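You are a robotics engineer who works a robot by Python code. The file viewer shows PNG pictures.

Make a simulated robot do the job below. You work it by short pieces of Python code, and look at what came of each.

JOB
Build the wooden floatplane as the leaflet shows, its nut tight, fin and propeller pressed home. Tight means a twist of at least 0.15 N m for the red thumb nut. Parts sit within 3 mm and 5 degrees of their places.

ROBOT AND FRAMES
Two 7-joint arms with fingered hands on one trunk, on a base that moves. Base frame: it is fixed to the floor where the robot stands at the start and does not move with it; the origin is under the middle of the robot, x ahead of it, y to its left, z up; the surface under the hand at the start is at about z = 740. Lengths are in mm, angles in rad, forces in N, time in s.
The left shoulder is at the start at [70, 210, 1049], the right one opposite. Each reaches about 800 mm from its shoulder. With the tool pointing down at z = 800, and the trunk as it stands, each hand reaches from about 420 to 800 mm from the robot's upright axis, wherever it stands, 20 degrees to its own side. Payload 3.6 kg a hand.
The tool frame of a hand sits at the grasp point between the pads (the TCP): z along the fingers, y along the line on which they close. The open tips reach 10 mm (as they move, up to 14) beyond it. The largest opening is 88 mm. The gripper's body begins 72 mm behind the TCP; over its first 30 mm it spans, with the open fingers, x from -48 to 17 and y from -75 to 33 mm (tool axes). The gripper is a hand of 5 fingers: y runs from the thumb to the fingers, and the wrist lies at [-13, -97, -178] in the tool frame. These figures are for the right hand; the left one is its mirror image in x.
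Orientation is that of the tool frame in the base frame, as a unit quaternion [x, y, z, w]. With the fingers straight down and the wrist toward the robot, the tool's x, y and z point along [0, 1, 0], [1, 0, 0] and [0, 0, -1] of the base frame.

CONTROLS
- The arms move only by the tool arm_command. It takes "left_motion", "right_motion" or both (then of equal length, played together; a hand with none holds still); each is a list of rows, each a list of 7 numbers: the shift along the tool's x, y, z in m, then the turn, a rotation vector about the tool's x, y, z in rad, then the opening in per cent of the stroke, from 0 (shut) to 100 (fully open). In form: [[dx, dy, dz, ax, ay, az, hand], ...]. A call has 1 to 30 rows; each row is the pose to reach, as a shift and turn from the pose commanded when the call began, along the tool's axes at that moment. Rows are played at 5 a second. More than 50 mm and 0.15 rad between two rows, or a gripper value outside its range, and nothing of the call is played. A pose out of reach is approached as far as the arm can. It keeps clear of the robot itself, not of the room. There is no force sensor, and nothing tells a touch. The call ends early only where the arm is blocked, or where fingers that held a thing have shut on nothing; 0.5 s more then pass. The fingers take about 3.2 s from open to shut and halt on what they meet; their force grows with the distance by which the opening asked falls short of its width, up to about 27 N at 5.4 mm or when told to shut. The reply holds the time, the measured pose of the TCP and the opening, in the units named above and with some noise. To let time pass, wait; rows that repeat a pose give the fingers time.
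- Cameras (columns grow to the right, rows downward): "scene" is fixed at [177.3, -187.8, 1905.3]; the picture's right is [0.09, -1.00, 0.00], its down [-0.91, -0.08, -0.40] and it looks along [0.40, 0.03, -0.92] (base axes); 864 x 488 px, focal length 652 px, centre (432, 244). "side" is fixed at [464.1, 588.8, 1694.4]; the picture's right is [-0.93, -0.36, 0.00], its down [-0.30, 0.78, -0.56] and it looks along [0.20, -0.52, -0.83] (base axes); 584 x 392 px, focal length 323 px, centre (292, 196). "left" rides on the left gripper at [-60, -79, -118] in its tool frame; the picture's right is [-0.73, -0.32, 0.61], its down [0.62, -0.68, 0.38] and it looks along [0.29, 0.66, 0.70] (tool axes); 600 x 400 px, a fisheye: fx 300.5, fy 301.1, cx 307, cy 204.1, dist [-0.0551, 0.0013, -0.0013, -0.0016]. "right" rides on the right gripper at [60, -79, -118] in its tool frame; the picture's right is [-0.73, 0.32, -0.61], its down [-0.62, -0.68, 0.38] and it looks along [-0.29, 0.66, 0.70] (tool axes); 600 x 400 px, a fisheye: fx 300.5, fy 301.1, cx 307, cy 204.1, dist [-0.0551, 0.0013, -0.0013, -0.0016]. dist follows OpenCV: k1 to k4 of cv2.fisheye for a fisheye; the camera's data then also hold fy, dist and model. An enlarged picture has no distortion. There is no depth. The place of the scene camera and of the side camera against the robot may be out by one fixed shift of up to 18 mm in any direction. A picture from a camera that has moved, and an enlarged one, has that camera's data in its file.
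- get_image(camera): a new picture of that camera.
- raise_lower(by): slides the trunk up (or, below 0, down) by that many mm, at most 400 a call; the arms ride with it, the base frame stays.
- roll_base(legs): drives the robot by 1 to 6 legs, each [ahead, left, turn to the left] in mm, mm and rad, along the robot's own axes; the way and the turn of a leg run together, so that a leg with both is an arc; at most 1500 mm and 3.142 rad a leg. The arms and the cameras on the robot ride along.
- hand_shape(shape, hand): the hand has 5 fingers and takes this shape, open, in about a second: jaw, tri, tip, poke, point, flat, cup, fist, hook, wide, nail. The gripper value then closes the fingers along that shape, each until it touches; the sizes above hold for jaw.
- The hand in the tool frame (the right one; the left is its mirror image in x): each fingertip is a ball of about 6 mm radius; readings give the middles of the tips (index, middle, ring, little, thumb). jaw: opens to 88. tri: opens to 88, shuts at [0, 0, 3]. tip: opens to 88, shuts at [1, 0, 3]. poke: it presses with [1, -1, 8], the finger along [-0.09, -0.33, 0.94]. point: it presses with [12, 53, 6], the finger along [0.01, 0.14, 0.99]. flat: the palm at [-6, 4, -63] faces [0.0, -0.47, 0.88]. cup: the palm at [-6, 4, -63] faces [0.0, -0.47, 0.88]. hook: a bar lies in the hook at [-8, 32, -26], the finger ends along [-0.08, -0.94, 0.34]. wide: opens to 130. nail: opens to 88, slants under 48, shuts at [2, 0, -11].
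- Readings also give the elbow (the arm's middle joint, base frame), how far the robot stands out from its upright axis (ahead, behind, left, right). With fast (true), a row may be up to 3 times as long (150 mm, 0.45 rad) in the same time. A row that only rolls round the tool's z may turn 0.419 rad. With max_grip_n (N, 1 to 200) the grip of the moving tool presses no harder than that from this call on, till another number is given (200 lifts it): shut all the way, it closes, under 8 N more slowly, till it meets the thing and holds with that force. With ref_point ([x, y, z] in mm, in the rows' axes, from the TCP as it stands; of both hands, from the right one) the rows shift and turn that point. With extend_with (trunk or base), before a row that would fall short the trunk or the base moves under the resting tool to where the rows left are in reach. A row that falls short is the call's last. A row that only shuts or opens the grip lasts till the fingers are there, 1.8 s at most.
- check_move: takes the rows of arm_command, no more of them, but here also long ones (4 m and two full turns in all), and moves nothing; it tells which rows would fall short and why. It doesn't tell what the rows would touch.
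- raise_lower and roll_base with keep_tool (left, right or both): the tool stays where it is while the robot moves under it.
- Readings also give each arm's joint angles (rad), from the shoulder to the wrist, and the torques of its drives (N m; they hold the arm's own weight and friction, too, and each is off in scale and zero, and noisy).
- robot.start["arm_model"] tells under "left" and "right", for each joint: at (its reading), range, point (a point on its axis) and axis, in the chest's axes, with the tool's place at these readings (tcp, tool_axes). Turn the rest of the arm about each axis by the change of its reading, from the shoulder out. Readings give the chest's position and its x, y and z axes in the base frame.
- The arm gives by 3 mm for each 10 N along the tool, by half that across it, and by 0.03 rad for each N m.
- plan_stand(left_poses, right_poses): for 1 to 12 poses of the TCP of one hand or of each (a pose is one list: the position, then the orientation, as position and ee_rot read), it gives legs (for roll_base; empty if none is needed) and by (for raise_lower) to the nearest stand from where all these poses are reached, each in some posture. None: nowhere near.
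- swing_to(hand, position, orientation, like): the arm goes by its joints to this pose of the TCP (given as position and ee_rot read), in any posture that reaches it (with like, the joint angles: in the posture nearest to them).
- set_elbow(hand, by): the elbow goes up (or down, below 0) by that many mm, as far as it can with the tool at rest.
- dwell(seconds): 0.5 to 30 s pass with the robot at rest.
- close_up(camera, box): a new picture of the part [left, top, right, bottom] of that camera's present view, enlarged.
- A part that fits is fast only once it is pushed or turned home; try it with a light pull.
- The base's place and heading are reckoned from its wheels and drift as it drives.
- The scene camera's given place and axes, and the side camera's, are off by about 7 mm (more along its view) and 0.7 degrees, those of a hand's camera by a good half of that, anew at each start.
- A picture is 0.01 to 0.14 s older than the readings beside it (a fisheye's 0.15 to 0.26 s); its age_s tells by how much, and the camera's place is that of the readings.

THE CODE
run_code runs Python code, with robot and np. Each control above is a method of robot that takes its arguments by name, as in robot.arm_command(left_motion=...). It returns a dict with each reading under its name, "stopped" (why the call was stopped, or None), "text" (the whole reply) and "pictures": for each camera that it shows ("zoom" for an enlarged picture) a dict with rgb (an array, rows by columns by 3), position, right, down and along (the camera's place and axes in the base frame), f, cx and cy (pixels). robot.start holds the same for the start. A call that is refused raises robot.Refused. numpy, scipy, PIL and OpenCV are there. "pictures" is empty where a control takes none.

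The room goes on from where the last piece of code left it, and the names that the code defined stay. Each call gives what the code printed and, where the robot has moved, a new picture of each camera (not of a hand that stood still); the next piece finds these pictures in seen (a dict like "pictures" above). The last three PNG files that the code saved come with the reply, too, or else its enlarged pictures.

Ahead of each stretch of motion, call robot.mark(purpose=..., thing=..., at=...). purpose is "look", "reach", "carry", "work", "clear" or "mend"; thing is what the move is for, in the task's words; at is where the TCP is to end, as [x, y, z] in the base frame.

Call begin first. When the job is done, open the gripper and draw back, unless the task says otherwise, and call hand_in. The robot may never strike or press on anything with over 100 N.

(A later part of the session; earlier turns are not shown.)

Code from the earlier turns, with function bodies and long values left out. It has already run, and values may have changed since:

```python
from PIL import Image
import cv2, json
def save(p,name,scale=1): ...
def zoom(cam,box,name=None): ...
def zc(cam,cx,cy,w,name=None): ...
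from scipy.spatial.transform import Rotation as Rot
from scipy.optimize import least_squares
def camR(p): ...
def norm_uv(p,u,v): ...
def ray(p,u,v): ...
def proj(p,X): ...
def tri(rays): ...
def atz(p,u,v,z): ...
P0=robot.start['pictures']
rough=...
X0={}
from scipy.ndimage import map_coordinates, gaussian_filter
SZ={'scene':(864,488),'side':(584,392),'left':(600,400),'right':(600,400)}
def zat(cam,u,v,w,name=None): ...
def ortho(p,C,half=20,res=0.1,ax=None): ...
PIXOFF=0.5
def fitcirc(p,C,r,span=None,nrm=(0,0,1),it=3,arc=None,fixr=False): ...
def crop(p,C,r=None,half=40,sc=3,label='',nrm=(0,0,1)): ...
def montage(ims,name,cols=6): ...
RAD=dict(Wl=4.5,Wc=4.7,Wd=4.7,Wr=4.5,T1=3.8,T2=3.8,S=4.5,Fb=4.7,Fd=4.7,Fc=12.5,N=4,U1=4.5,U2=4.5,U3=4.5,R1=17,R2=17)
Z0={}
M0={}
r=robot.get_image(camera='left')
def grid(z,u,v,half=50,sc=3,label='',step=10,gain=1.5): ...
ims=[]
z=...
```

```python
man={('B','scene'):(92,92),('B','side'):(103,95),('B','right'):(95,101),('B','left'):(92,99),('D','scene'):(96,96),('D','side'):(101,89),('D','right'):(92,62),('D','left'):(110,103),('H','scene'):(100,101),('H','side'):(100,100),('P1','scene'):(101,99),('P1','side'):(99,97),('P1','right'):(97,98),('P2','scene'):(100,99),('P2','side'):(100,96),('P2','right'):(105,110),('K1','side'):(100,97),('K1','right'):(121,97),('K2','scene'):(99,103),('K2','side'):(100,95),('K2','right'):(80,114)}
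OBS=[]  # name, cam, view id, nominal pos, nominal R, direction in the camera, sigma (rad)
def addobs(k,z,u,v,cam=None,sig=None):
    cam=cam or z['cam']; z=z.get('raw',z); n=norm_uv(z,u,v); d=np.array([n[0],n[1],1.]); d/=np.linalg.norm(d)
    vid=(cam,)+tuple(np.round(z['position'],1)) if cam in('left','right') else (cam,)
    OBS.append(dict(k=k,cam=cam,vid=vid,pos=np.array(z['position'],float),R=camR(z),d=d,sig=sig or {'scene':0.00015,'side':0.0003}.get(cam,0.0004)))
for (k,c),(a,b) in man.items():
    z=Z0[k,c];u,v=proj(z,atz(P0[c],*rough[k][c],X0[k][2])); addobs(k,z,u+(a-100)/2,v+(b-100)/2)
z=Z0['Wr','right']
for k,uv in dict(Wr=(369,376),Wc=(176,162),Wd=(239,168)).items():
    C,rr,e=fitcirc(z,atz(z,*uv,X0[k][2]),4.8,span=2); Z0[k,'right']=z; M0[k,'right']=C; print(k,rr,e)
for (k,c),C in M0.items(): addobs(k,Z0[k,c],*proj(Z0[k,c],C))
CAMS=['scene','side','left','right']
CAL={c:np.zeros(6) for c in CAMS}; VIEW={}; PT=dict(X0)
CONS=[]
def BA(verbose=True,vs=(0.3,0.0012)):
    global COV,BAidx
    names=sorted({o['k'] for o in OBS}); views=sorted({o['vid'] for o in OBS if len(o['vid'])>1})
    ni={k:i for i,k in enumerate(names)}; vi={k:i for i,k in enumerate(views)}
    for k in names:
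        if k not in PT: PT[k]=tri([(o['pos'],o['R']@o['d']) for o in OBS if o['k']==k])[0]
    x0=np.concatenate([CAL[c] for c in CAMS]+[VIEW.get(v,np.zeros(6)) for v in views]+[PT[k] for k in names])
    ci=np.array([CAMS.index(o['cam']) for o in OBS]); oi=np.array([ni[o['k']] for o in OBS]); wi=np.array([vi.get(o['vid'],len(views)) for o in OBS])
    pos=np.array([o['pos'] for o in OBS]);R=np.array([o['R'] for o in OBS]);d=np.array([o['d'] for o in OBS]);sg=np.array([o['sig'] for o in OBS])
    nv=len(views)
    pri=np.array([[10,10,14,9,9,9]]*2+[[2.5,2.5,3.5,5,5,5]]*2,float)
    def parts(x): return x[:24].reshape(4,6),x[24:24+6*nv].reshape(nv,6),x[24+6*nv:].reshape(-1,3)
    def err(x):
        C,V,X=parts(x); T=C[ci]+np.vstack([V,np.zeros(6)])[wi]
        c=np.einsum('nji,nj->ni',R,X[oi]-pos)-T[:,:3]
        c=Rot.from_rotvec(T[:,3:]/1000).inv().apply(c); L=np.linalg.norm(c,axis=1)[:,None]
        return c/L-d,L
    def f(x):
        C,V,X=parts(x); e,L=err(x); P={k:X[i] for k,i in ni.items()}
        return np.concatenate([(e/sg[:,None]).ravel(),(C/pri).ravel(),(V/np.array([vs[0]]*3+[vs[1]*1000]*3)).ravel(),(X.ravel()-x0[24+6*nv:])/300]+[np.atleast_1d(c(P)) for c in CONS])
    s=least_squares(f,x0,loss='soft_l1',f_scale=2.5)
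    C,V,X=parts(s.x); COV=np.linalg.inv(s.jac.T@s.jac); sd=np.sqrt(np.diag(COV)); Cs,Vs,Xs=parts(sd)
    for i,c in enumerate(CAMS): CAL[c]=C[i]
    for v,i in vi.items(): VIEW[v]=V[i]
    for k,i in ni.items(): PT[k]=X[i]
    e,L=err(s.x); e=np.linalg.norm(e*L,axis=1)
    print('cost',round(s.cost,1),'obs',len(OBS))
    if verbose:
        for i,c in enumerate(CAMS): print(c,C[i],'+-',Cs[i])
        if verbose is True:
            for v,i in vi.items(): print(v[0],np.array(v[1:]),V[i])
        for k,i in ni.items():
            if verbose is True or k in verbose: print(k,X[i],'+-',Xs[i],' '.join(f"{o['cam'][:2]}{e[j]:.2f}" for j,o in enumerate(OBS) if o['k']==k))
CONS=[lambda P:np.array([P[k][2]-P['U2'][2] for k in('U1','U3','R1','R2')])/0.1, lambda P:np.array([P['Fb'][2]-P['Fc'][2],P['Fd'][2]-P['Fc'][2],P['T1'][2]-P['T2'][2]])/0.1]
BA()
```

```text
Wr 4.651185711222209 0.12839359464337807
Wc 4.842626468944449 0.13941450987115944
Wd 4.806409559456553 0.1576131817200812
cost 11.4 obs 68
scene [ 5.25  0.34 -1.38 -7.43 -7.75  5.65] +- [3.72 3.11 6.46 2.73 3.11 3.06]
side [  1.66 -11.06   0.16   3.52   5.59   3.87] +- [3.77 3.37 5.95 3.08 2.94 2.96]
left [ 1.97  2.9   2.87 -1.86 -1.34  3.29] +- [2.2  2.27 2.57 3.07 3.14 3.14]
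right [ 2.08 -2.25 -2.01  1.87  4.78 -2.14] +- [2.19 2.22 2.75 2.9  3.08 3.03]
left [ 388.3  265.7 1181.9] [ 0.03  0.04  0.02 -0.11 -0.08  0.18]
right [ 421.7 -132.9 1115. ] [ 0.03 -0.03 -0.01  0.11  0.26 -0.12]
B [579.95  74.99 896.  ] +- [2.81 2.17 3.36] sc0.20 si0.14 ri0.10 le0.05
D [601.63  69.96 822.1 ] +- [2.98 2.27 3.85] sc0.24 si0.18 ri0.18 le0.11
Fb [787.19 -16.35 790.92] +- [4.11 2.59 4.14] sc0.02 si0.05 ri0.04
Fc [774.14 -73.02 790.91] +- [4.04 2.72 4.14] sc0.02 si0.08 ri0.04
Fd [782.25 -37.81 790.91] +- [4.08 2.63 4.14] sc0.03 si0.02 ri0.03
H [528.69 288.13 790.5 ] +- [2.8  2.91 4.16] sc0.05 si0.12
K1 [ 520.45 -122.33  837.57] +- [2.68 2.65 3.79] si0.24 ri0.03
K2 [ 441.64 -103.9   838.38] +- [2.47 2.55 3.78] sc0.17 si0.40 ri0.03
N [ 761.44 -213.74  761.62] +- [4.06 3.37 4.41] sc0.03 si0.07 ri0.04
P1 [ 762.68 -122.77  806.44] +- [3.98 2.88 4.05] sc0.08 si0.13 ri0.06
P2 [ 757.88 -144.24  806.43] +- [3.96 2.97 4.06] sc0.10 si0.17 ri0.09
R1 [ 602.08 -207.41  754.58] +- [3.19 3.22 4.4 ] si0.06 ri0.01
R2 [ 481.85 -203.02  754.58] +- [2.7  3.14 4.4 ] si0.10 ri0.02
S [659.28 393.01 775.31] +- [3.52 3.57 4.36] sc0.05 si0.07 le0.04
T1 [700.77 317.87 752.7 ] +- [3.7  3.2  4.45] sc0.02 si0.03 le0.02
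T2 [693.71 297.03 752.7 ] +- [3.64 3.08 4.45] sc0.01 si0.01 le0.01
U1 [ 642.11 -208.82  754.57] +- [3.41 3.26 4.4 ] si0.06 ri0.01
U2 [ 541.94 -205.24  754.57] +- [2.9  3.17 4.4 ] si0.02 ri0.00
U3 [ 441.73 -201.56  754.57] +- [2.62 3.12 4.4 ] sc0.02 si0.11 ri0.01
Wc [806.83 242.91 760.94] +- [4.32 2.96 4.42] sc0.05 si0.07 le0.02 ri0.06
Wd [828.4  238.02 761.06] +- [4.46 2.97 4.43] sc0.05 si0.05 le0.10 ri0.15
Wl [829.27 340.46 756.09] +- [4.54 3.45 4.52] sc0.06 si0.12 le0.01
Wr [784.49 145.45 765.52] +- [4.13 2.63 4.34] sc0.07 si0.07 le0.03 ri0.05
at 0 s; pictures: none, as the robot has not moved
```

```python
def cor(z,cam=None):
    z=z.get('raw',z); cam=cam or z['cam']; vid=(cam,)+tuple(np.round(z['position'],1))
    T=CAL[cam]+VIEW.get(vid,np.zeros(6)); R=camR(z); R2=R@Rot.from_rotvec(T[3:]/1000).as_matrix()
    z['cam']=cam; q=dict(z); q.update(position=z['position']+R@T[:3],right=R2[:,0],down=R2[:,1],along=R2[:,2],raw=z); return q
def full(cam): return cor(robot.get_image(camera=cam)['pictures'][cam],cam)
def look(cam,X,w=None,name=None):
    p=cor(P0[cam],cam) if cam in('scene','side') else full(cam)
    return cor(zat(cam,*proj(p,X),w or {'scene':144,'side':97}.get(cam,100),name))
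def omap(p,C,half=80,res=0.2,step=10,gain=1.6,ax=None,lab=None):
    im=np.clip(ortho(p,C,half,res,ax)*gain,0,255).astype(np.uint8); n=im.shape[0]; ov=im.copy()
    if ax is None: c1,c2,s1,s2=C[1],C[0],-1,-1
    else: c1,c2,s1,s2=lab or (0,0,1,-1)
    T=[]
    for g in np.arange(np.ceil((c1-half)/step)*step,c1+half,step):
        u=int(round(n/2-.5+s1*(g-c1)/res)); cv2.line(ov,(u,0),(u,n),(255,255,255),1); T.append((f'{g:.0f}',(u+1,10)))
    for g in np.arange(np.ceil((c2-half)/step)*step,c2+half,step):
        u=int(round(n/2-.5+s2*(g-c2)/res)); cv2.line(ov,(0,u),(n,u),(255,255,255),1); T.append((f'{g:.0f}',(0,u-2)))
    im=cv2.addWeighted(im,0.75,ov,0.25,0)
    for t,q in T: cv2.putText(im,t,q,0,0.36,(255,255,0),1)
    return im
C=PT['Wc']
montage([omap(look('scene',C,200),C,150,0.375,20),omap(look('side',C,130),C,150,0.375,20)],'a.png',2)
C=PT['Fd']
montage([omap(look('scene',C,200),C,140,0.35,20),omap(look('side',C,110),C,140,0.35,20)],'b.png',2)
C=np.array([580,75,797.])
montage([omap(look('scene',C,300),C,160,0.4,20),omap(look('side',C,150),C,160,0.4,20)],'c.png',2)
```

```text
at 0 s; pictures: a.png, b.png, c.png
```

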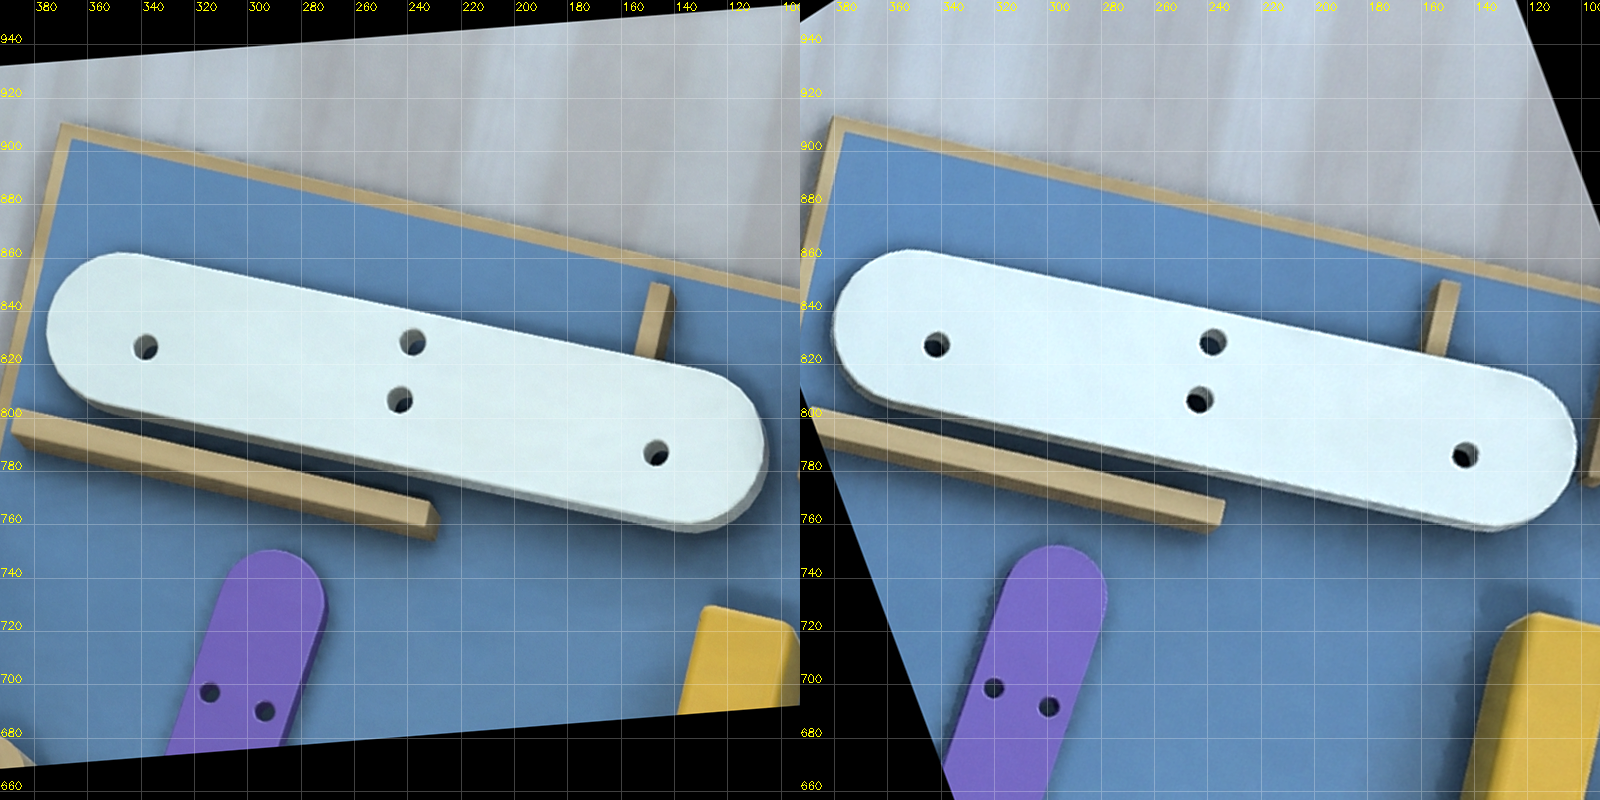

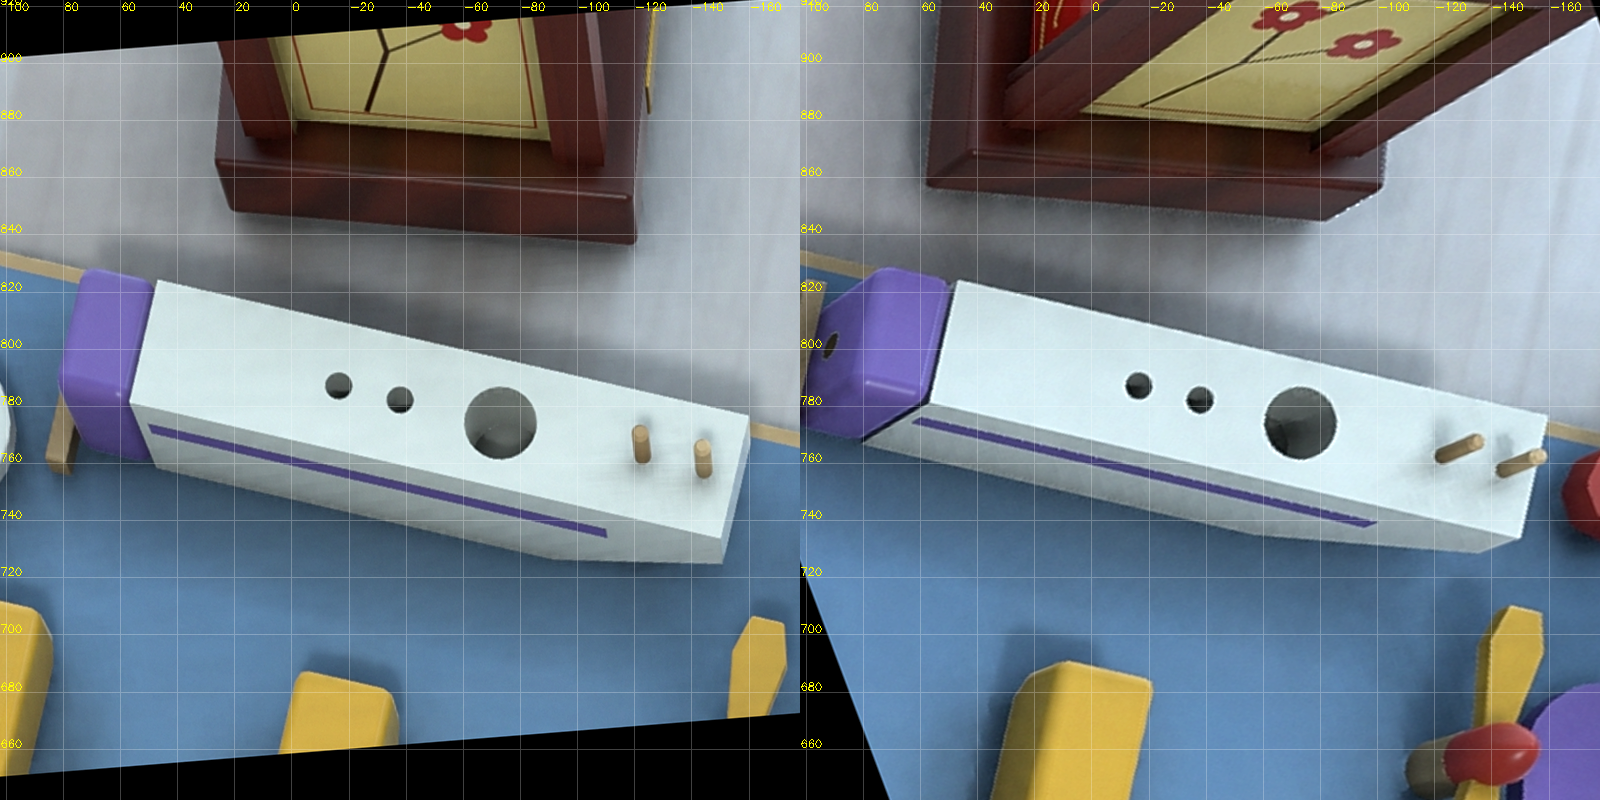

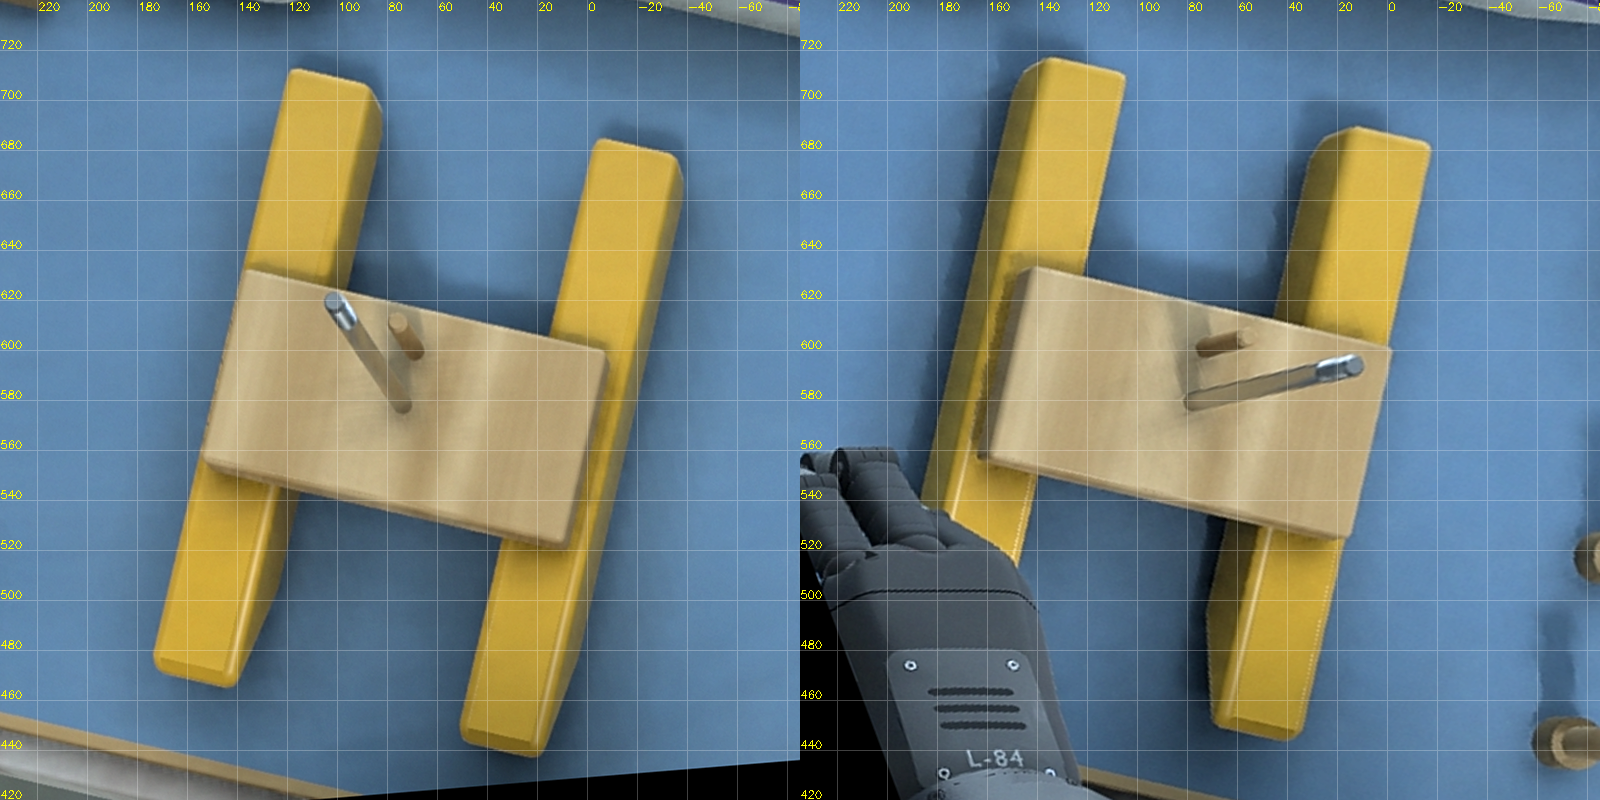

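```python
ims=[]
C=(PT['T1']+PT['T2'])/2
for c in('scene','side'): ims.append(omap(look(c,C),C,75,0.3,10))
C=PT['S']; ims.append(omap(look('side',C),C,50,0.2,10))
C=PT['N']; ims.append(omap(look('scene',C),C,30,0.12,5)); ims.append(omap(look('right',C,70),C,30,0.12,5))
C=PT['U2']; ims.append(omap(look('right',C,220),C,150,0.6,20))
montage(ims,'a.png',3)
def vz(cam,X,half=50,out=500,gain=1.6,w=None,pts=(),label=''):
    z=look(cam,X,w) if isinstance(cam,str) else cam
    u,v=proj(z,X); h=half*z['f']/np.dot(np.array(X)-z['position'],z['along']); sc=out/2/h
    q=dict(z); M=np.array([[sc,0,out/2-.5-(u-.5)*sc],[0,sc,out/2-.5-(v-.5)*sc]],float)
    im=cv2.warpAffine(z['rgb'],M,(out,out),flags=cv2.INTER_CUBIC)
    upd=dict(rgb=im,f=z['f']*sc,cx=out/2+(z['cx']-u)*sc,cy=out/2+(z['cy']-v)*sc)
    q.update(upd); q['raw']=dict(z['raw'],**upd)
    sh=np.clip(im*gain,0,255).astype(np.uint8)
    for P in pts:
        a=proj(q,P); cv2.circle(sh,(int(round(a[0]-.5)),int(round(a[1]-.5))),2,(0,255,0),-1)
    cv2.putText(sh,z['cam']+' '+label,(2,12),0,0.45,(255,255,0),1); q['show']=sh; return q
def show(vs,name='m.png',cols=3): montage([v['show'] if isinstance(v,dict) else v for v in vs],name,cols)
VF=[vz(c,[515,370,775],55) for c in('scene','side','left')]+[vz(c,[665,-152,770],65,w={'right':100}.get(c)) for c in('scene','side','right')]
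show(VF,'b.png')
VK=[vz(c,[441.6,-104,795],55) for c in('scene','side')]+[vz('side',[520.5,-122,795],55)]+[vz(c,[528.7,288,775],40) for c in('scene','side','left')]
show(VK,'c.png')
```

```text
at 0 s; pictures: a.png, b.png, c.png
```

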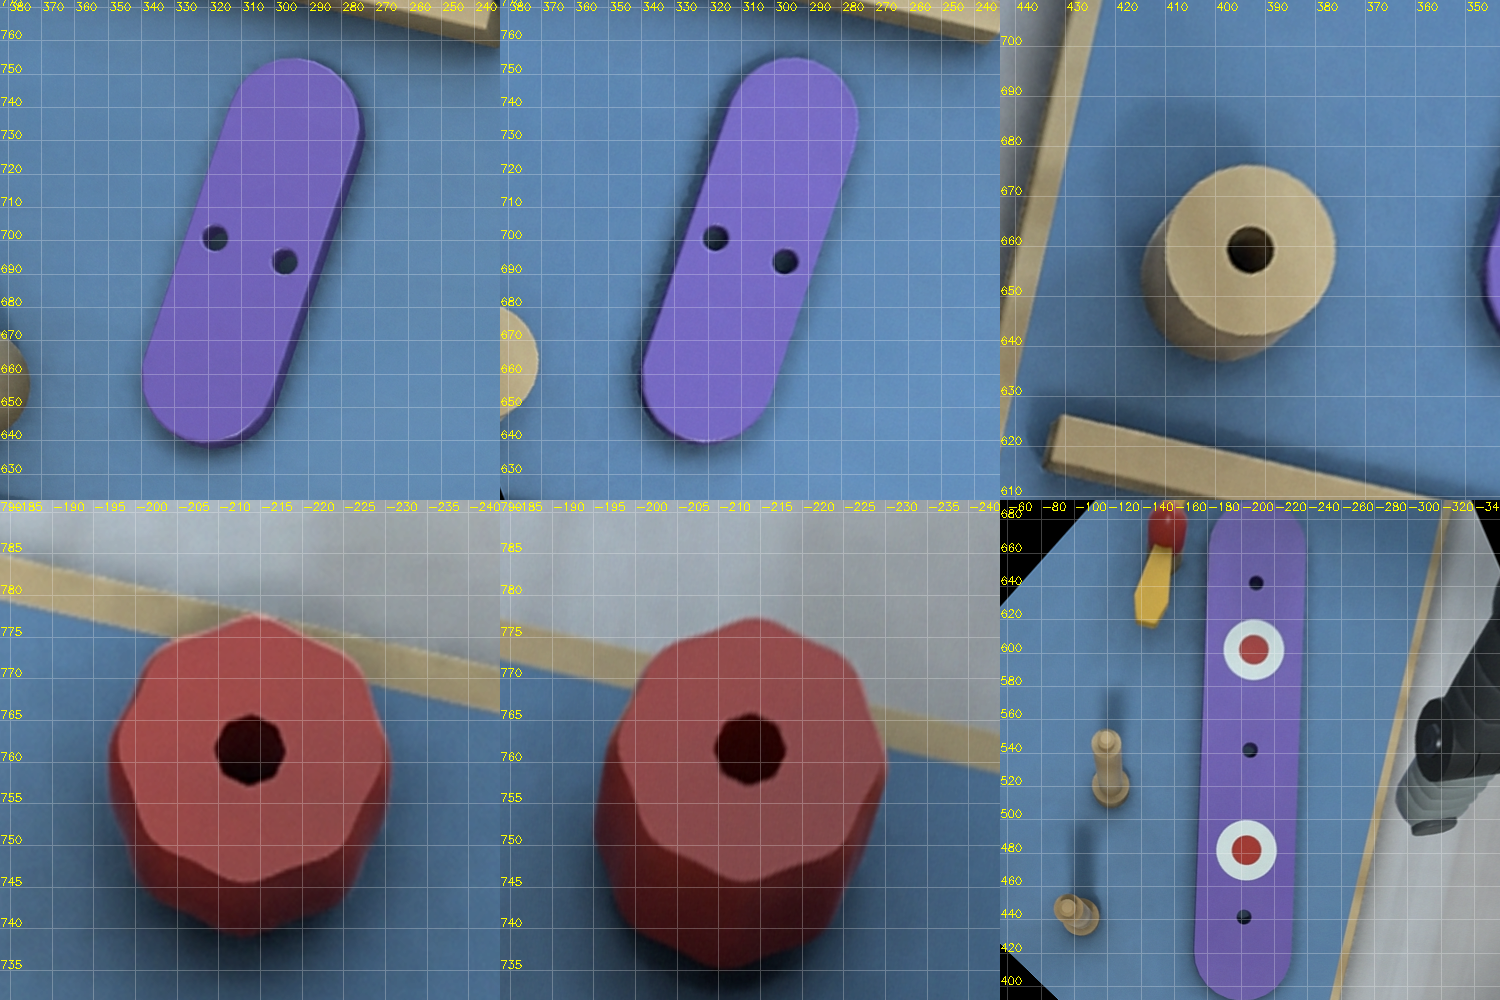

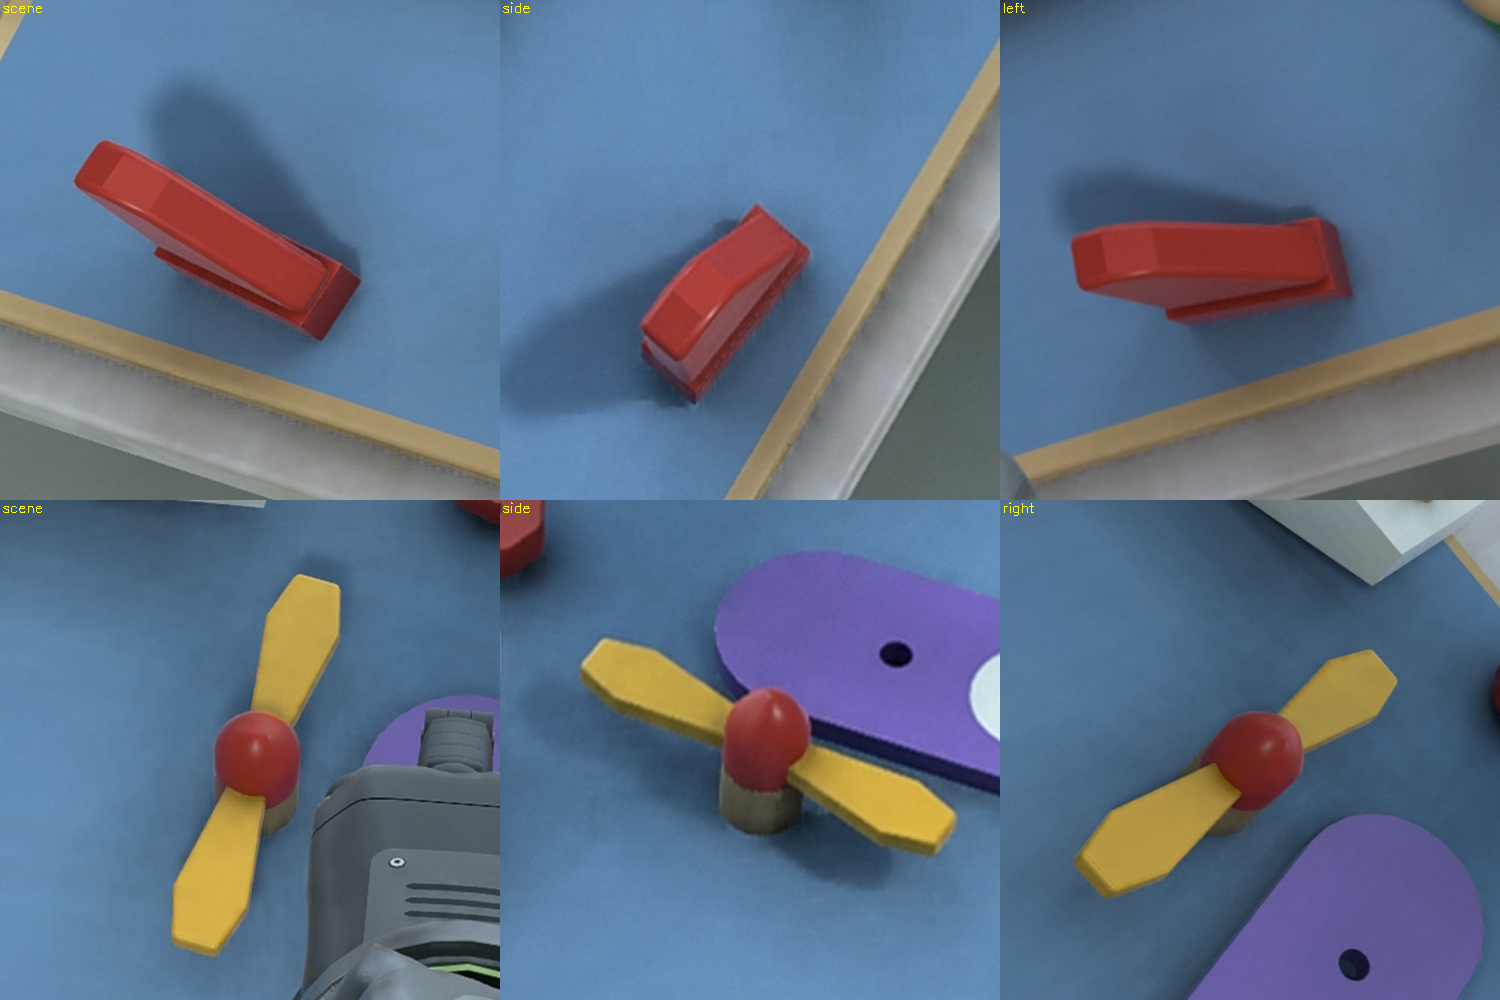

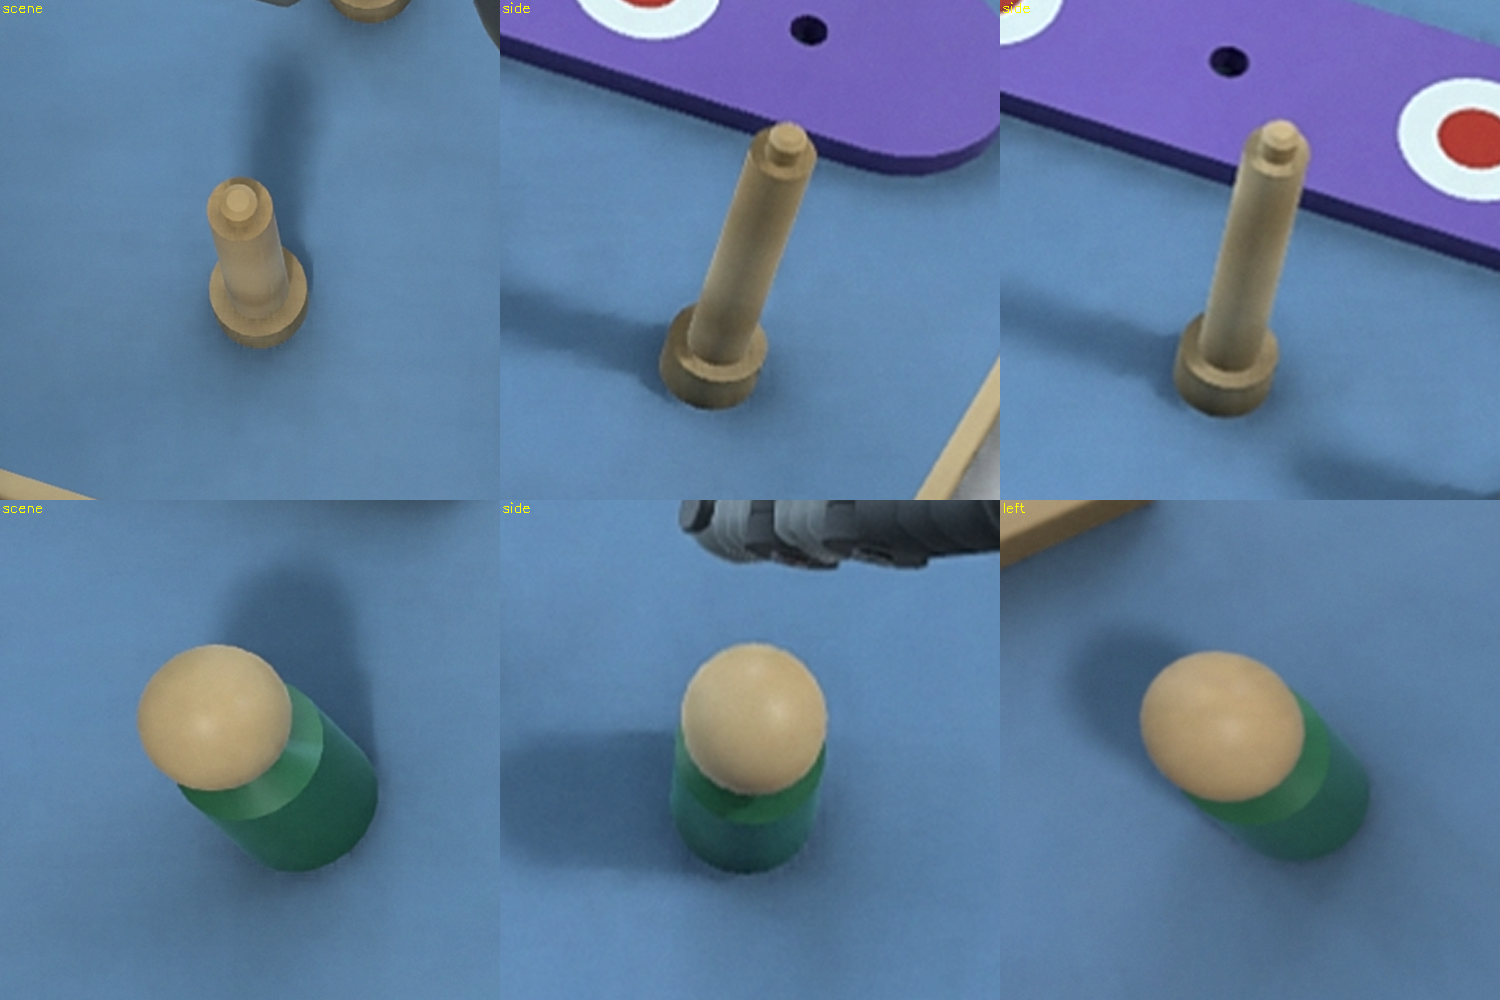

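```python
def T3(vs,*uvs):
    X,e=tri([ray(v,*uv) for v,uv in zip(vs,uvs) if uv is not None]); print(X,np.array(e)); return X
print('fin'); fin=[T3(VF[:3],*u) for u in [((320,340),None,(351,296)),((341,262),(256,205),(320,217)),((303,322),(309,250),(335,281)),((155,252),(196,391),(166,311)),((75,183),(182,360),(79,289)),((104,141),(141,327),(72,240))]]
print('prop'); prp=[T3(VF[3:],*u) for u in [((297,75),(82,168),(372,150)),((340,86),(105,139),(397,181)),((172,438),(434,345),(78,360)),((219,450),(456,316),(112,393))]]
F=[cor(P0[c],c) for c in('scene','side','left','right')]
print('lantern'); 
T3(F,(394,60),(222,131),None,None);T3(F,(345,104),(190,147),None,None);T3(F,(433,112),(216,118),None,None);T3(F,(418,97),(244,131),None,None);T3(F,(371,43),(197,146),None,None)
T3(F,(345,104),(231,164));T3(F,(433,112),(255,133))
print('table edge',atz(F[0],76,302,740),atz(F[0],600,471,740),atz(F[0],176,26,740))
print('base outline (side) ',atz(F[1],375,325,200),atz(F[1],440,268,200),atz(F[1],375,325,100))
AM=robot.start['arm_model']
def fk(h,q,full=False):
    m=AM[h]; R=np.eye(3); t=np.zeros(3); P=[];A=[]
    for i in range(7):
        p=np.array(m['point'][i]);a=np.array(m['axis'][i]); P.append(R@p+t);A.append(R@a)
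        Ri=Rot.from_rotvec(a*(q[i]-m['at'][i])).as_matrix(); t=R@(p-Ri@p)+t; R=R@Ri
    x=R@np.array(m['tcp'])+t; Rt=R@np.array(m['tool_axes']).T
    return (x,Rt,np.array(P),np.array(A)) if full else (x,Rt)
def Rz(a): return Rot.from_euler('z',a,degrees=True).as_matrix()
RD=np.array([[0,1,0],[1,0,0],[0,0,-1.]])
def ori(yaw,pitch=0,roll=0):
    # yaw: heading of the tool's y; pitch>0: the fingers point more along that heading
    return Rz(yaw)@Rot.from_euler('y',-pitch,degrees=True).as_matrix()@Rot.from_euler('x',roll,degrees=True).as_matrix()@RD
def ik(h,X,R,stand=(0,0,0,1048.4),q0=None,n=6):
    B=Rz(stand[2]); x=B.T@(np.array(X,float)-[stand[0],stand[1],stand[3]])-[4.4,0,0]; Rt=B.T@R
    rg=np.array(AM[h]['range']); best=None; rs=np.random.RandomState(0)
    def f(q):
        a,b=fk(h,q); return np.r_[a-x,200*Rot.from_matrix(b@Rt.T).as_rotvec(),0.6*((q-rg.mean(1))/(np.diff(rg)[:,0]/2))**3]
    def J(q):
        a,b,P,A=fk(h,q,True); hw=np.diff(rg)[:,0]/2
        return np.vstack([np.cross(A,a-P).T,200*A.T,np.diag(1.8*((q-rg.mean(1))/hw)**2/hw)])
    for i in range(n):
        s0=np.clip(np.array(q0 if q0 is not None else AM[h]['at'])+(rs.randn(7)*0.7 if i else 0),rg[:,0]+.01,rg[:,1]-.01)
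        s=least_squares(f,s0,J,bounds=(rg[:,0],rg[:,1]),max_nfev=60); e=np.linalg.norm(s.fun[:6])
        if best is None or e<best[0]: best=(e,s.x)
        if e<0.3: break
    P=fk(h,best[1],True)[2]
    return best[0],best[1],B@P[3]+[stand[0],stand[1],stand[3]]
print(ik('left',[467,325,1062],ori(0)))
print(ik('left',[815,280,755],ori(-13)))
print(ik('right',[798,204,758],ori(-13)))
```

```text
fin
[503.61 362.51 747.61] [0.03 0.03]
[518.06 356.61 759.24] [0.52 0.3  0.41]
[504.06 361.51 759.56] [0.09 0.7  0.75]
[517.51 398.48 760.34] [0.3  0.62 0.87]
[520.13 401.13 797.58] [0.43 0.31 0.43]
[530.44 397.79 796.47] [0.25 0.11 0.23]
prop
[ 714.69 -160.55  773.13] [0.12 0.32 0.4 ]
[ 712.27 -171.74  773.07] [0.25 0.11 0.23]
[ 610.09 -136.82  772.3 ] [0.46 0.47 0.7 ]
[ 608.   -148.18  772.07] [0.48 0.13 0.6 ]
lantern
[941.09 -50.66 953.3 ] [1.87 1.87]
[949.05  43.82 912.56] [64.94 64.94]
[ 956.19 -123.93  888.14] [61.2 61.2]
[887.48 -98.96 924.75] [0.6 0.6]
[1012.8     4.05  910.62] [1.5 1.5]
[871.75  34.72 910.67] [0.45 0.45]
[ 866.23 -126.68  902.33] [4.77 4.77]
table edge [505.97 519.51 740.  ] [ 284.19 -458.14  740.  ] [1173.17  489.25  740.  ]
base outline (side)  [232.05 146.91 200.  ] [  -8.18 -224.47  200.  ] [216.47 118.08 100.  ]
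(np.float64(0.004058118431003009), array([ 2.48,  1.28, -1.96,  1.98,  1.58, -1.41,  0.68]), array([ 145.51,  496.59, 1130.52]))
(np.float64(54.501409435552866), array([ 1.34,  0.24, -1.39,  0.19,  1.61, -0.61, -0.37]), array([365.94, 254.85, 986.38]))
(np.float64(133.8408484730004), array([ 1.32, -0.4 , -1.57,  0.29,  0.7 , -0.71,  1.28]), array([330.66, -63.97, 983.37]))
at 0 s; pictures: none, as the robot has not moved
```

```python
zoom('side',[320,150,584,392],'a.png'); zoom('scene',[150,300,560,488],'b.png')
TH=-13.0
def TB(X,Y,z): return Rz(TH)@np.array([X,Y,z],float)
poses=[('right','wing',732,380,758,0),('right','wingUp',552,166,915,0),('right','wingDn',552,166,797,0),('right','fus',771,126,775,0),('right','fusUp',583,204,935,90),('right','fusDn',583,204,828,90),
('left','sp',554,531,765,-20),('left','spUp',548,204,925,-60),('right','K1',535,-2,820,40),('right','K2',454,-2,820,50),('right','KL',548,304,865,70),('right','KR',548,104,865,50),
('right','U',574,-78,755,101),('right','Uup',548,204,905,0),('right','N',790,-37,758,0),('right','N1',548,204,900,140),('right','N2',548,204,900,-20),
('left','T',610,456,755,-96),('left','T2',668,204,855,0),('left','fin',416,486,780,-8),('left','fin2',668,204,890,-90),('left','pil',450,400,785,-60),('left','pil2',606,204,870,-90)]
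for st in [(100,200,1048),(100,200,1150),(140,200,1150)]:
    s=TB(st[0],st[1],0); print(st,s)
    print(' '.join(f"{n}:{ik(h,TB(X,Y,z),ori(yw+TH),(s[0],s[1],TH,st[2]),n=3)[0]:.0f}" for h,n,X,Y,z,yw in poses))
```

```text
(100, 200, 1048) [142.43 172.38   0.  ]
wing:13 wingUp:0 wingDn:0 fus:0 fusUp:0 fusDn:0 sp:0 spUp:0 K1:0 K2:0 KL:0 KR:0 U:0 Uup:0 N:0 N1:0 N2:0 T:0 T2:0 fin:30 fin2:0 pil:0 pil2:0
(100, 200, 1150) [142.43 172.38   0.  ]
wing:32 wingUp:0 wingDn:0 fus:0 fusUp:0 fusDn:0 sp:0 spUp:0 K1:0 K2:0 KL:0 KR:0 U:0 Uup:0 N:0 N1:0 N2:0 T:0 T2:0 fin:0 fin2:0 pil:0 pil2:0
(140, 200, 1150) [181.4  163.38   0.  ]
wing:12 wingUp:0 wingDn:0 fus:0 fusUp:0 fusDn:0 sp:0 spUp:0 K1:0 K2:0 KL:0 KR:0 U:0 Uup:0 N:0 N1:0 N2:0 T:0 T2:0 fin:0 fin2:0 pil:0 pil2:0
at 0 s; pictures: a.png, b.png
```

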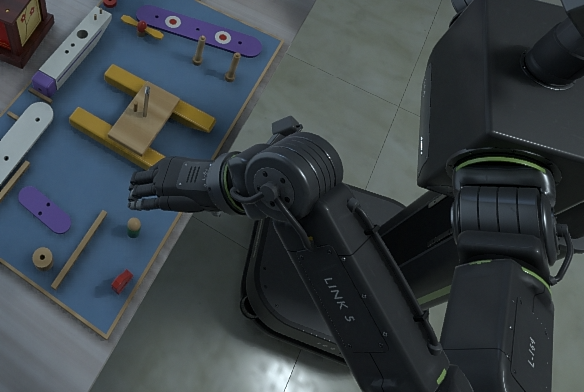

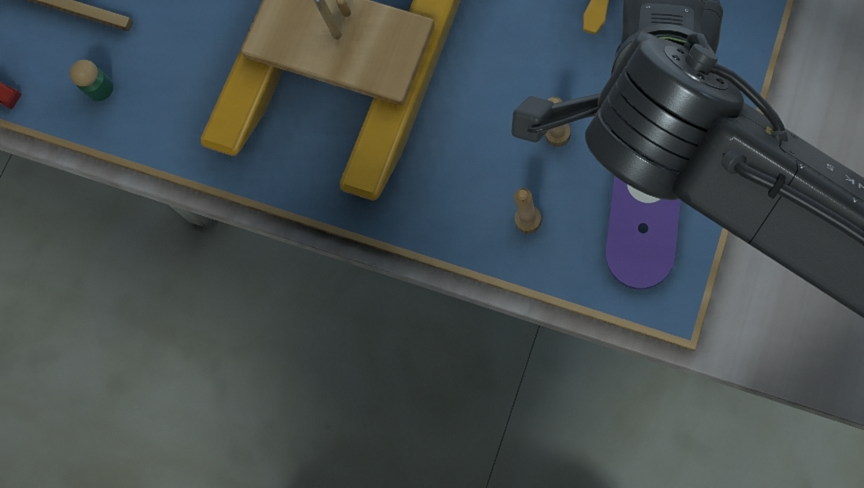

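```python
import time
t=time.time()
def margin(h,q):
    rg=np.array(AM[h]['range']); return np.minimum(q-rg[:,0],rg[:,1]-q).min()
for st in [(120,240,1120,-13),(120,220,1120,-5),(130,240,1150,-8),(120,200,1120,0)]:
    s=TB(st[0],st[1],0); print(st,s); o=[]
    for h,n,X,Y,z,yw in poses:
        e,q,el=ik(h,TB(X,Y,z),ori(yw+TH),(s[0],s[1],st[3],st[2]),n=3); o.append(f"{n}:{e:.0f}/{margin(h,q):.2f}")
    print(' '.join(o))
print(time.time()-t)
z=look('left',[582,455,0],120); print(tri([ray(F[0],242,362),ray(F[2],449,305)]))
print(robot.plan_stand(right_poses=[list(TB(X,Y,z))+list(Rot.from_matrix(ori(yw+TH)).as_quat()) for h,n,X,Y,z,yw in poses if h=='right'][:12],left_poses=[list(TB(X,Y,z))+list(Rot.from_matrix(ori(yw+TH)).as_quat()) for h,n,X,Y,z,yw in poses if h=='left'][:12])['text'])
```

```text
(120, 240, 1120, -13) [170.91 206.85   0.  ]
wing:0/0.09 wingUp:0/0.19 wingDn:0/0.15 fus:0/0.46 fusUp:0/0.45 fusDn:0/0.52 sp:0/0.42 spUp:0/0.44 K1:0/0.30 K2:0/0.10 KL:0/0.55 KR:0/0.27 U:0/0.25 Uup:0/0.24 N:0/0.63 N1:0/0.17 N2:0/0.24 T:0/0.42 T2:0/0.30 fin:21/0.00 fin2:0/0.47 pil:0/0.12 pil2:0/0.50
(120, 220, 1120, -5) [166.41 187.37   0.  ]
wing:0/0.28 wingUp:0/0.11 wingDn:0/0.10 fus:0/0.42 fusUp:0/0.46 fusDn:0/0.54 sp:0/0.54 spUp:0/0.53 K1:0/0.19 K2:0/0.01 KL:0/0.49 KR:0/0.17 U:0/0.32 Uup:0/0.18 N:0/0.64 N1:0/0.21 N2:0/0.22 T:0/0.36 T2:0/0.32 fin:1/0.00 fin2:0/0.38 pil:0/0.22 pil2:0/0.46
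(130, 240, 1150, -8) [180.66 204.61   0.  ]
wing:0/0.26 wingUp:0/0.10 wingDn:0/0.07 fus:0/0.46 fusUp:0/0.48 fusDn:0/0.58 sp:0/0.51 spUp:0/0.49 K1:0/0.27 K2:0/0.09 KL:0/0.49 KR:0/0.21 U:0/0.32 Uup:0/0.17 N:0/0.68 N1:0/0.23 N2:0/0.20 T:0/0.45 T2:0/0.31 fin:0/0.01 fin2:0/0.44 pil:0/0.21 pil2:0/0.51
(120, 200, 1120, 0) [161.91 167.88   0.  ]
wing:0/0.30 wingUp:0/0.08 wingDn:0/0.08 fus:0/0.39 fusUp:0/0.47 fusDn:0/0.56 sp:0/0.64 spUp:0/0.55 K1:0/0.13 K2:11/0.00 KL:0/0.46 KR:0/0.11 U:0/0.37 Uup:0/0.15 N:0/0.61 N1:0/0.24 N2:0/0.19 T:0/0.25 T2:0/0.34 fin:0/0.07 fin2:0/0.31 pil:0/0.30 pil2:0/0.44
2.0000572204589844
(array([575.19, 402.63,  58.89]), [np.float64(15.259739179373613), np.float64(15.259739179373671)])
legs: [[375.0, 150.0, 0.0]]
by: 300.0
at 0 s; pictures: scene, side, 126_zoom.png
```

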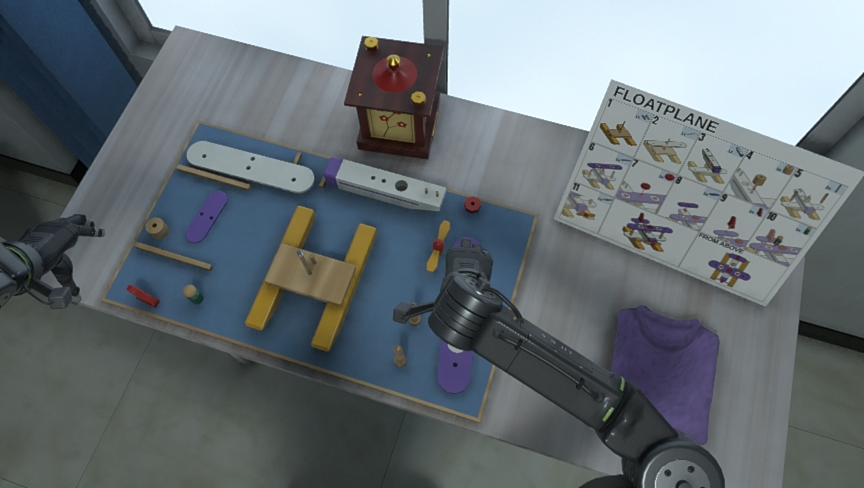

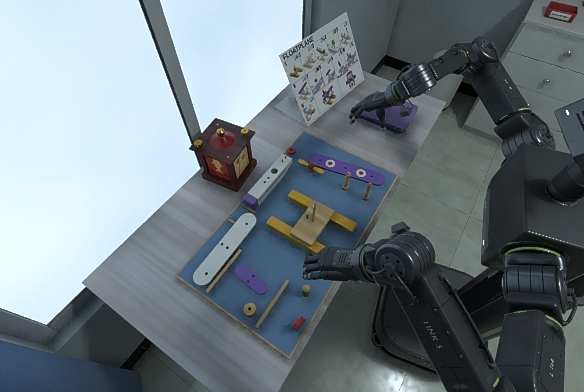

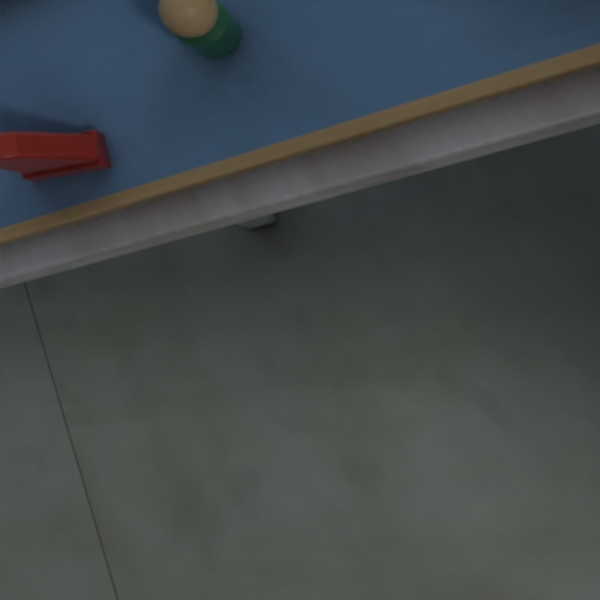

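```python
ST=dict(robot.start)
def upd(r):
    for k,v in r.items():
        if k not in('pictures',): ST[k]=v
    return r
def meas(h): return np.array(ST[h+'_position'],float),Rot.from_quat(ST[h+'_ee_rot']).as_matrix()
def row(p0,R0,p,R,g): return [float(x) for x in np.r_[R0.T@(np.array(p)-p0)/1000,Rot.from_matrix(R0.T@R).as_rotvec(),g]]
st=(175,200,-8,1120)
for h,n,X,Y,z,yw in poses:
    p=Rz(-st[2])@(TB(X,Y,z)-[st[0],st[1],st[3]-1048.4]); R=Rz(-st[2])@ori(yw+TH)
    r=robot.check_move(**{h+'_motion':[row(*meas(h),p,R,100)]}); print(n,r['text'][:330].replace('\n',' | '))
```

```text
wing every row is in reach | right fingertips at the last pose, as now bent (base frame): [[666.0, 93.0, 686.0], [666.0, 79.0, 685.0], [665.0, 65.0, 688.0], [661.0, 52.0, 704.0], [567.0, 97.0, 687.0]]
wingUp every row is in reach | right fingertips at the last pose, as now bent (base frame): [[468.0, -105.0, 842.0], [467.0, -119.0, 841.0], [466.0, -133.0, 844.0], [463.0, -145.0, 860.0], [369.0, -101.0, 843.0]]
wingDn every row is in reach | right fingertips at the last pose, as now bent (base frame): [[468.0, -105.0, 724.0], [468.0, -119.0, 723.0], [467.0, -133.0, 726.0], [463.0, -145.0, 742.0], [369.0, -101.0, 725.0]]
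fus every row is in reach | right fingertips at the last pose, as now bent (base frame): [[683.0, -163.0, 703.0], [682.0, -178.0, 702.0], [681.0, -191.0, 705.0], [678.0, -204.0, 721.0], [584.0, -160.0, 704.0]]
fusUp every row is in reach | right fingertips at the last pose, as now bent (base frame): [[452.0, -21.0, 862.0], [466.0, -21.0, 861.0], [480.0, -22.0, 864.0], [493.0, -26.0, 881.0], [448.0, -120.0, 863.0]]
fusDn every row is in reach | right fingertips at the last pose, as now bent (base frame): [[452.0, -21.0, 755.0], [466.0, -21.0, 754.0], [480.0, -22.0, 757.0], [493.0, -26.0, 774.0], [448.0, -120.0, 756.0]]
sp every row is in reach | left fingertips at the last pose, as now bent (base frame): [[495.0, 232.0, 693.0], [501.0, 244.0, 692.0], [507.0, 257.0, 695.0], [511.0, 270.0, 711.0], [407.0, 278.0, 694.0]]
spUp every row is in reach | left fingertips at the last pose, as now bent (base frame): [[434.0, -114.0, 853.0], [447.0, -109.0, 852.0], [459.0, -103.0, 855.0], [470.0, -96.0, 871.0], [396.0, -23.0, 854.0]]
K1 every row is in reach | right fingertips at the last pose, as now bent (base frame): [[424.0, -239.0, 747.0], [433.0, -250.0, 746.0], [441.0, -261.0, 749.0], [447.0, -273.0, 765.0], [346.0, -300.0, 748.0]]
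K2 every row is in reach | right fingertips at the last pose, as now bent (base frame): [[337.0, -226.0, 747.0], [348.0, -235.0, 746.0], [358.0, -245.0, 749.0], [366.0, -256.0, 765.0], [271.0, -300.0, 748.0]]
KL every row is in reach | right fingertips at the last pose, as now bent (base frame): [[443.0, 79.0, 792.0], [456.0, 74.0, 791.0], [468.0, 68.0, 794.0], [479.0, 61.0, 810.0], [405.0, -13.0, 793.0]]
KR every row is in reach | right fingertips at the last pose, as now bent (base frame): [[440.0, -129.0, 792.0], [451.0, -138.0, 791.0], [461.0, -148.0, 794.0], [468.0, -158.0, 810.0], [374.0, -202.0, 793.0]]
U every row is in reach | right fingertips at the last pose, as now bent (base frame): [[409.0, -302.0, 682.0], [423.0, -300.0, 681.0], [437.0, -298.0, 684.0], [450.0, -299.0, 700.0], [425.0, -400.0, 683.0]]
Uup every row is in reach | right fingertips at the last pose, as now bent (base frame): [[467.0, -66.0, 832.0], [467.0, -80.0, 831.0], [466.0, -94.0, 834.0], [462.0, -107.0, 850.0], [368.0, -63.0, 833.0]]
N every row is in reach | right fingertips at the last pose, as now bent (base frame): [[688.0, -327.0, 686.0], [687.0, -341.0, 685.0], [686.0, -355.0, 688.0], [683.0, -368.0, 704.0], [588.0, -324.0, 687.0]]
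N1 every row is in reach | right fingertips at the last pose, as now bent (base frame): [[380.0, -36.0, 827.0], [389.0, -25.0, 826.0], [399.0, -16.0, 829.0], [409.0, -8.0, 845.0], [453.0, -102.0, 828.0]]
N2 every row is in reach | right fingertips at the last pose, as now bent (base frame): [[464.0, -83.0, 827.0], [459.0, -96.0, 826.0], [453.0, -109.0, 829.0], [446.0, -120.0, 845.0], [372.0, -46.0, 828.0]]
T every row is in reach | left fingertips at the last pose, as now bent (base frame): [[487.0, 131.0, 683.0], [501.0, 127.0, 682.0], [515.0, 124.0, 685.0], [528.0, 124.0, 701.0], [511.0, 227.0, 684.0]]
T2 every row is in reach | left fingertips at the last pose, as now bent (base frame): [[586.0, -88.0, 783.0], [588.0, -74.0, 782.0], [589.0, -60.0, 785.0], [588.0, -47.0, 801.0], [487.0, -74.0, 784.0]]
fin left hand would fall short: row 1 (row 1: joint 4 at its end (1 is at the shoulder); short by 202.0 mm and 0.122 rad; the last pose is in reach with the trunk moved by 50.0 mm; with extend_with the robot looks for a place from which the rows are in reach) | left fingertips at the last pose, as now bent (base frame): [[357.0, 209.0
fin2 every row is in reach | left fingertips at the last pose, as now bent (base frame): [[528.0, -127.0, 818.0], [542.0, -129.0, 817.0], [556.0, -130.0, 820.0], [569.0, -129.0, 836.0], [541.0, -29.0, 819.0]]
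pil every row is in reach | left fingertips at the last pose, as now bent (base frame): [[353.0, 89.0, 713.0], [367.0, 94.0, 712.0], [379.0, 100.0, 715.0], [390.0, 108.0, 731.0], [316.0, 181.0, 713.0]]
pil2 every row is in reach | left fingertips at the last pose, as now bent (base frame): [[466.0, -121.0, 798.0], [480.0, -124.0, 797.0], [494.0, -125.0, 800.0], [507.0, -124.0, 816.0], [480.0, -23.0, 799.0]]
at 0 s; pictures: scene, side
```

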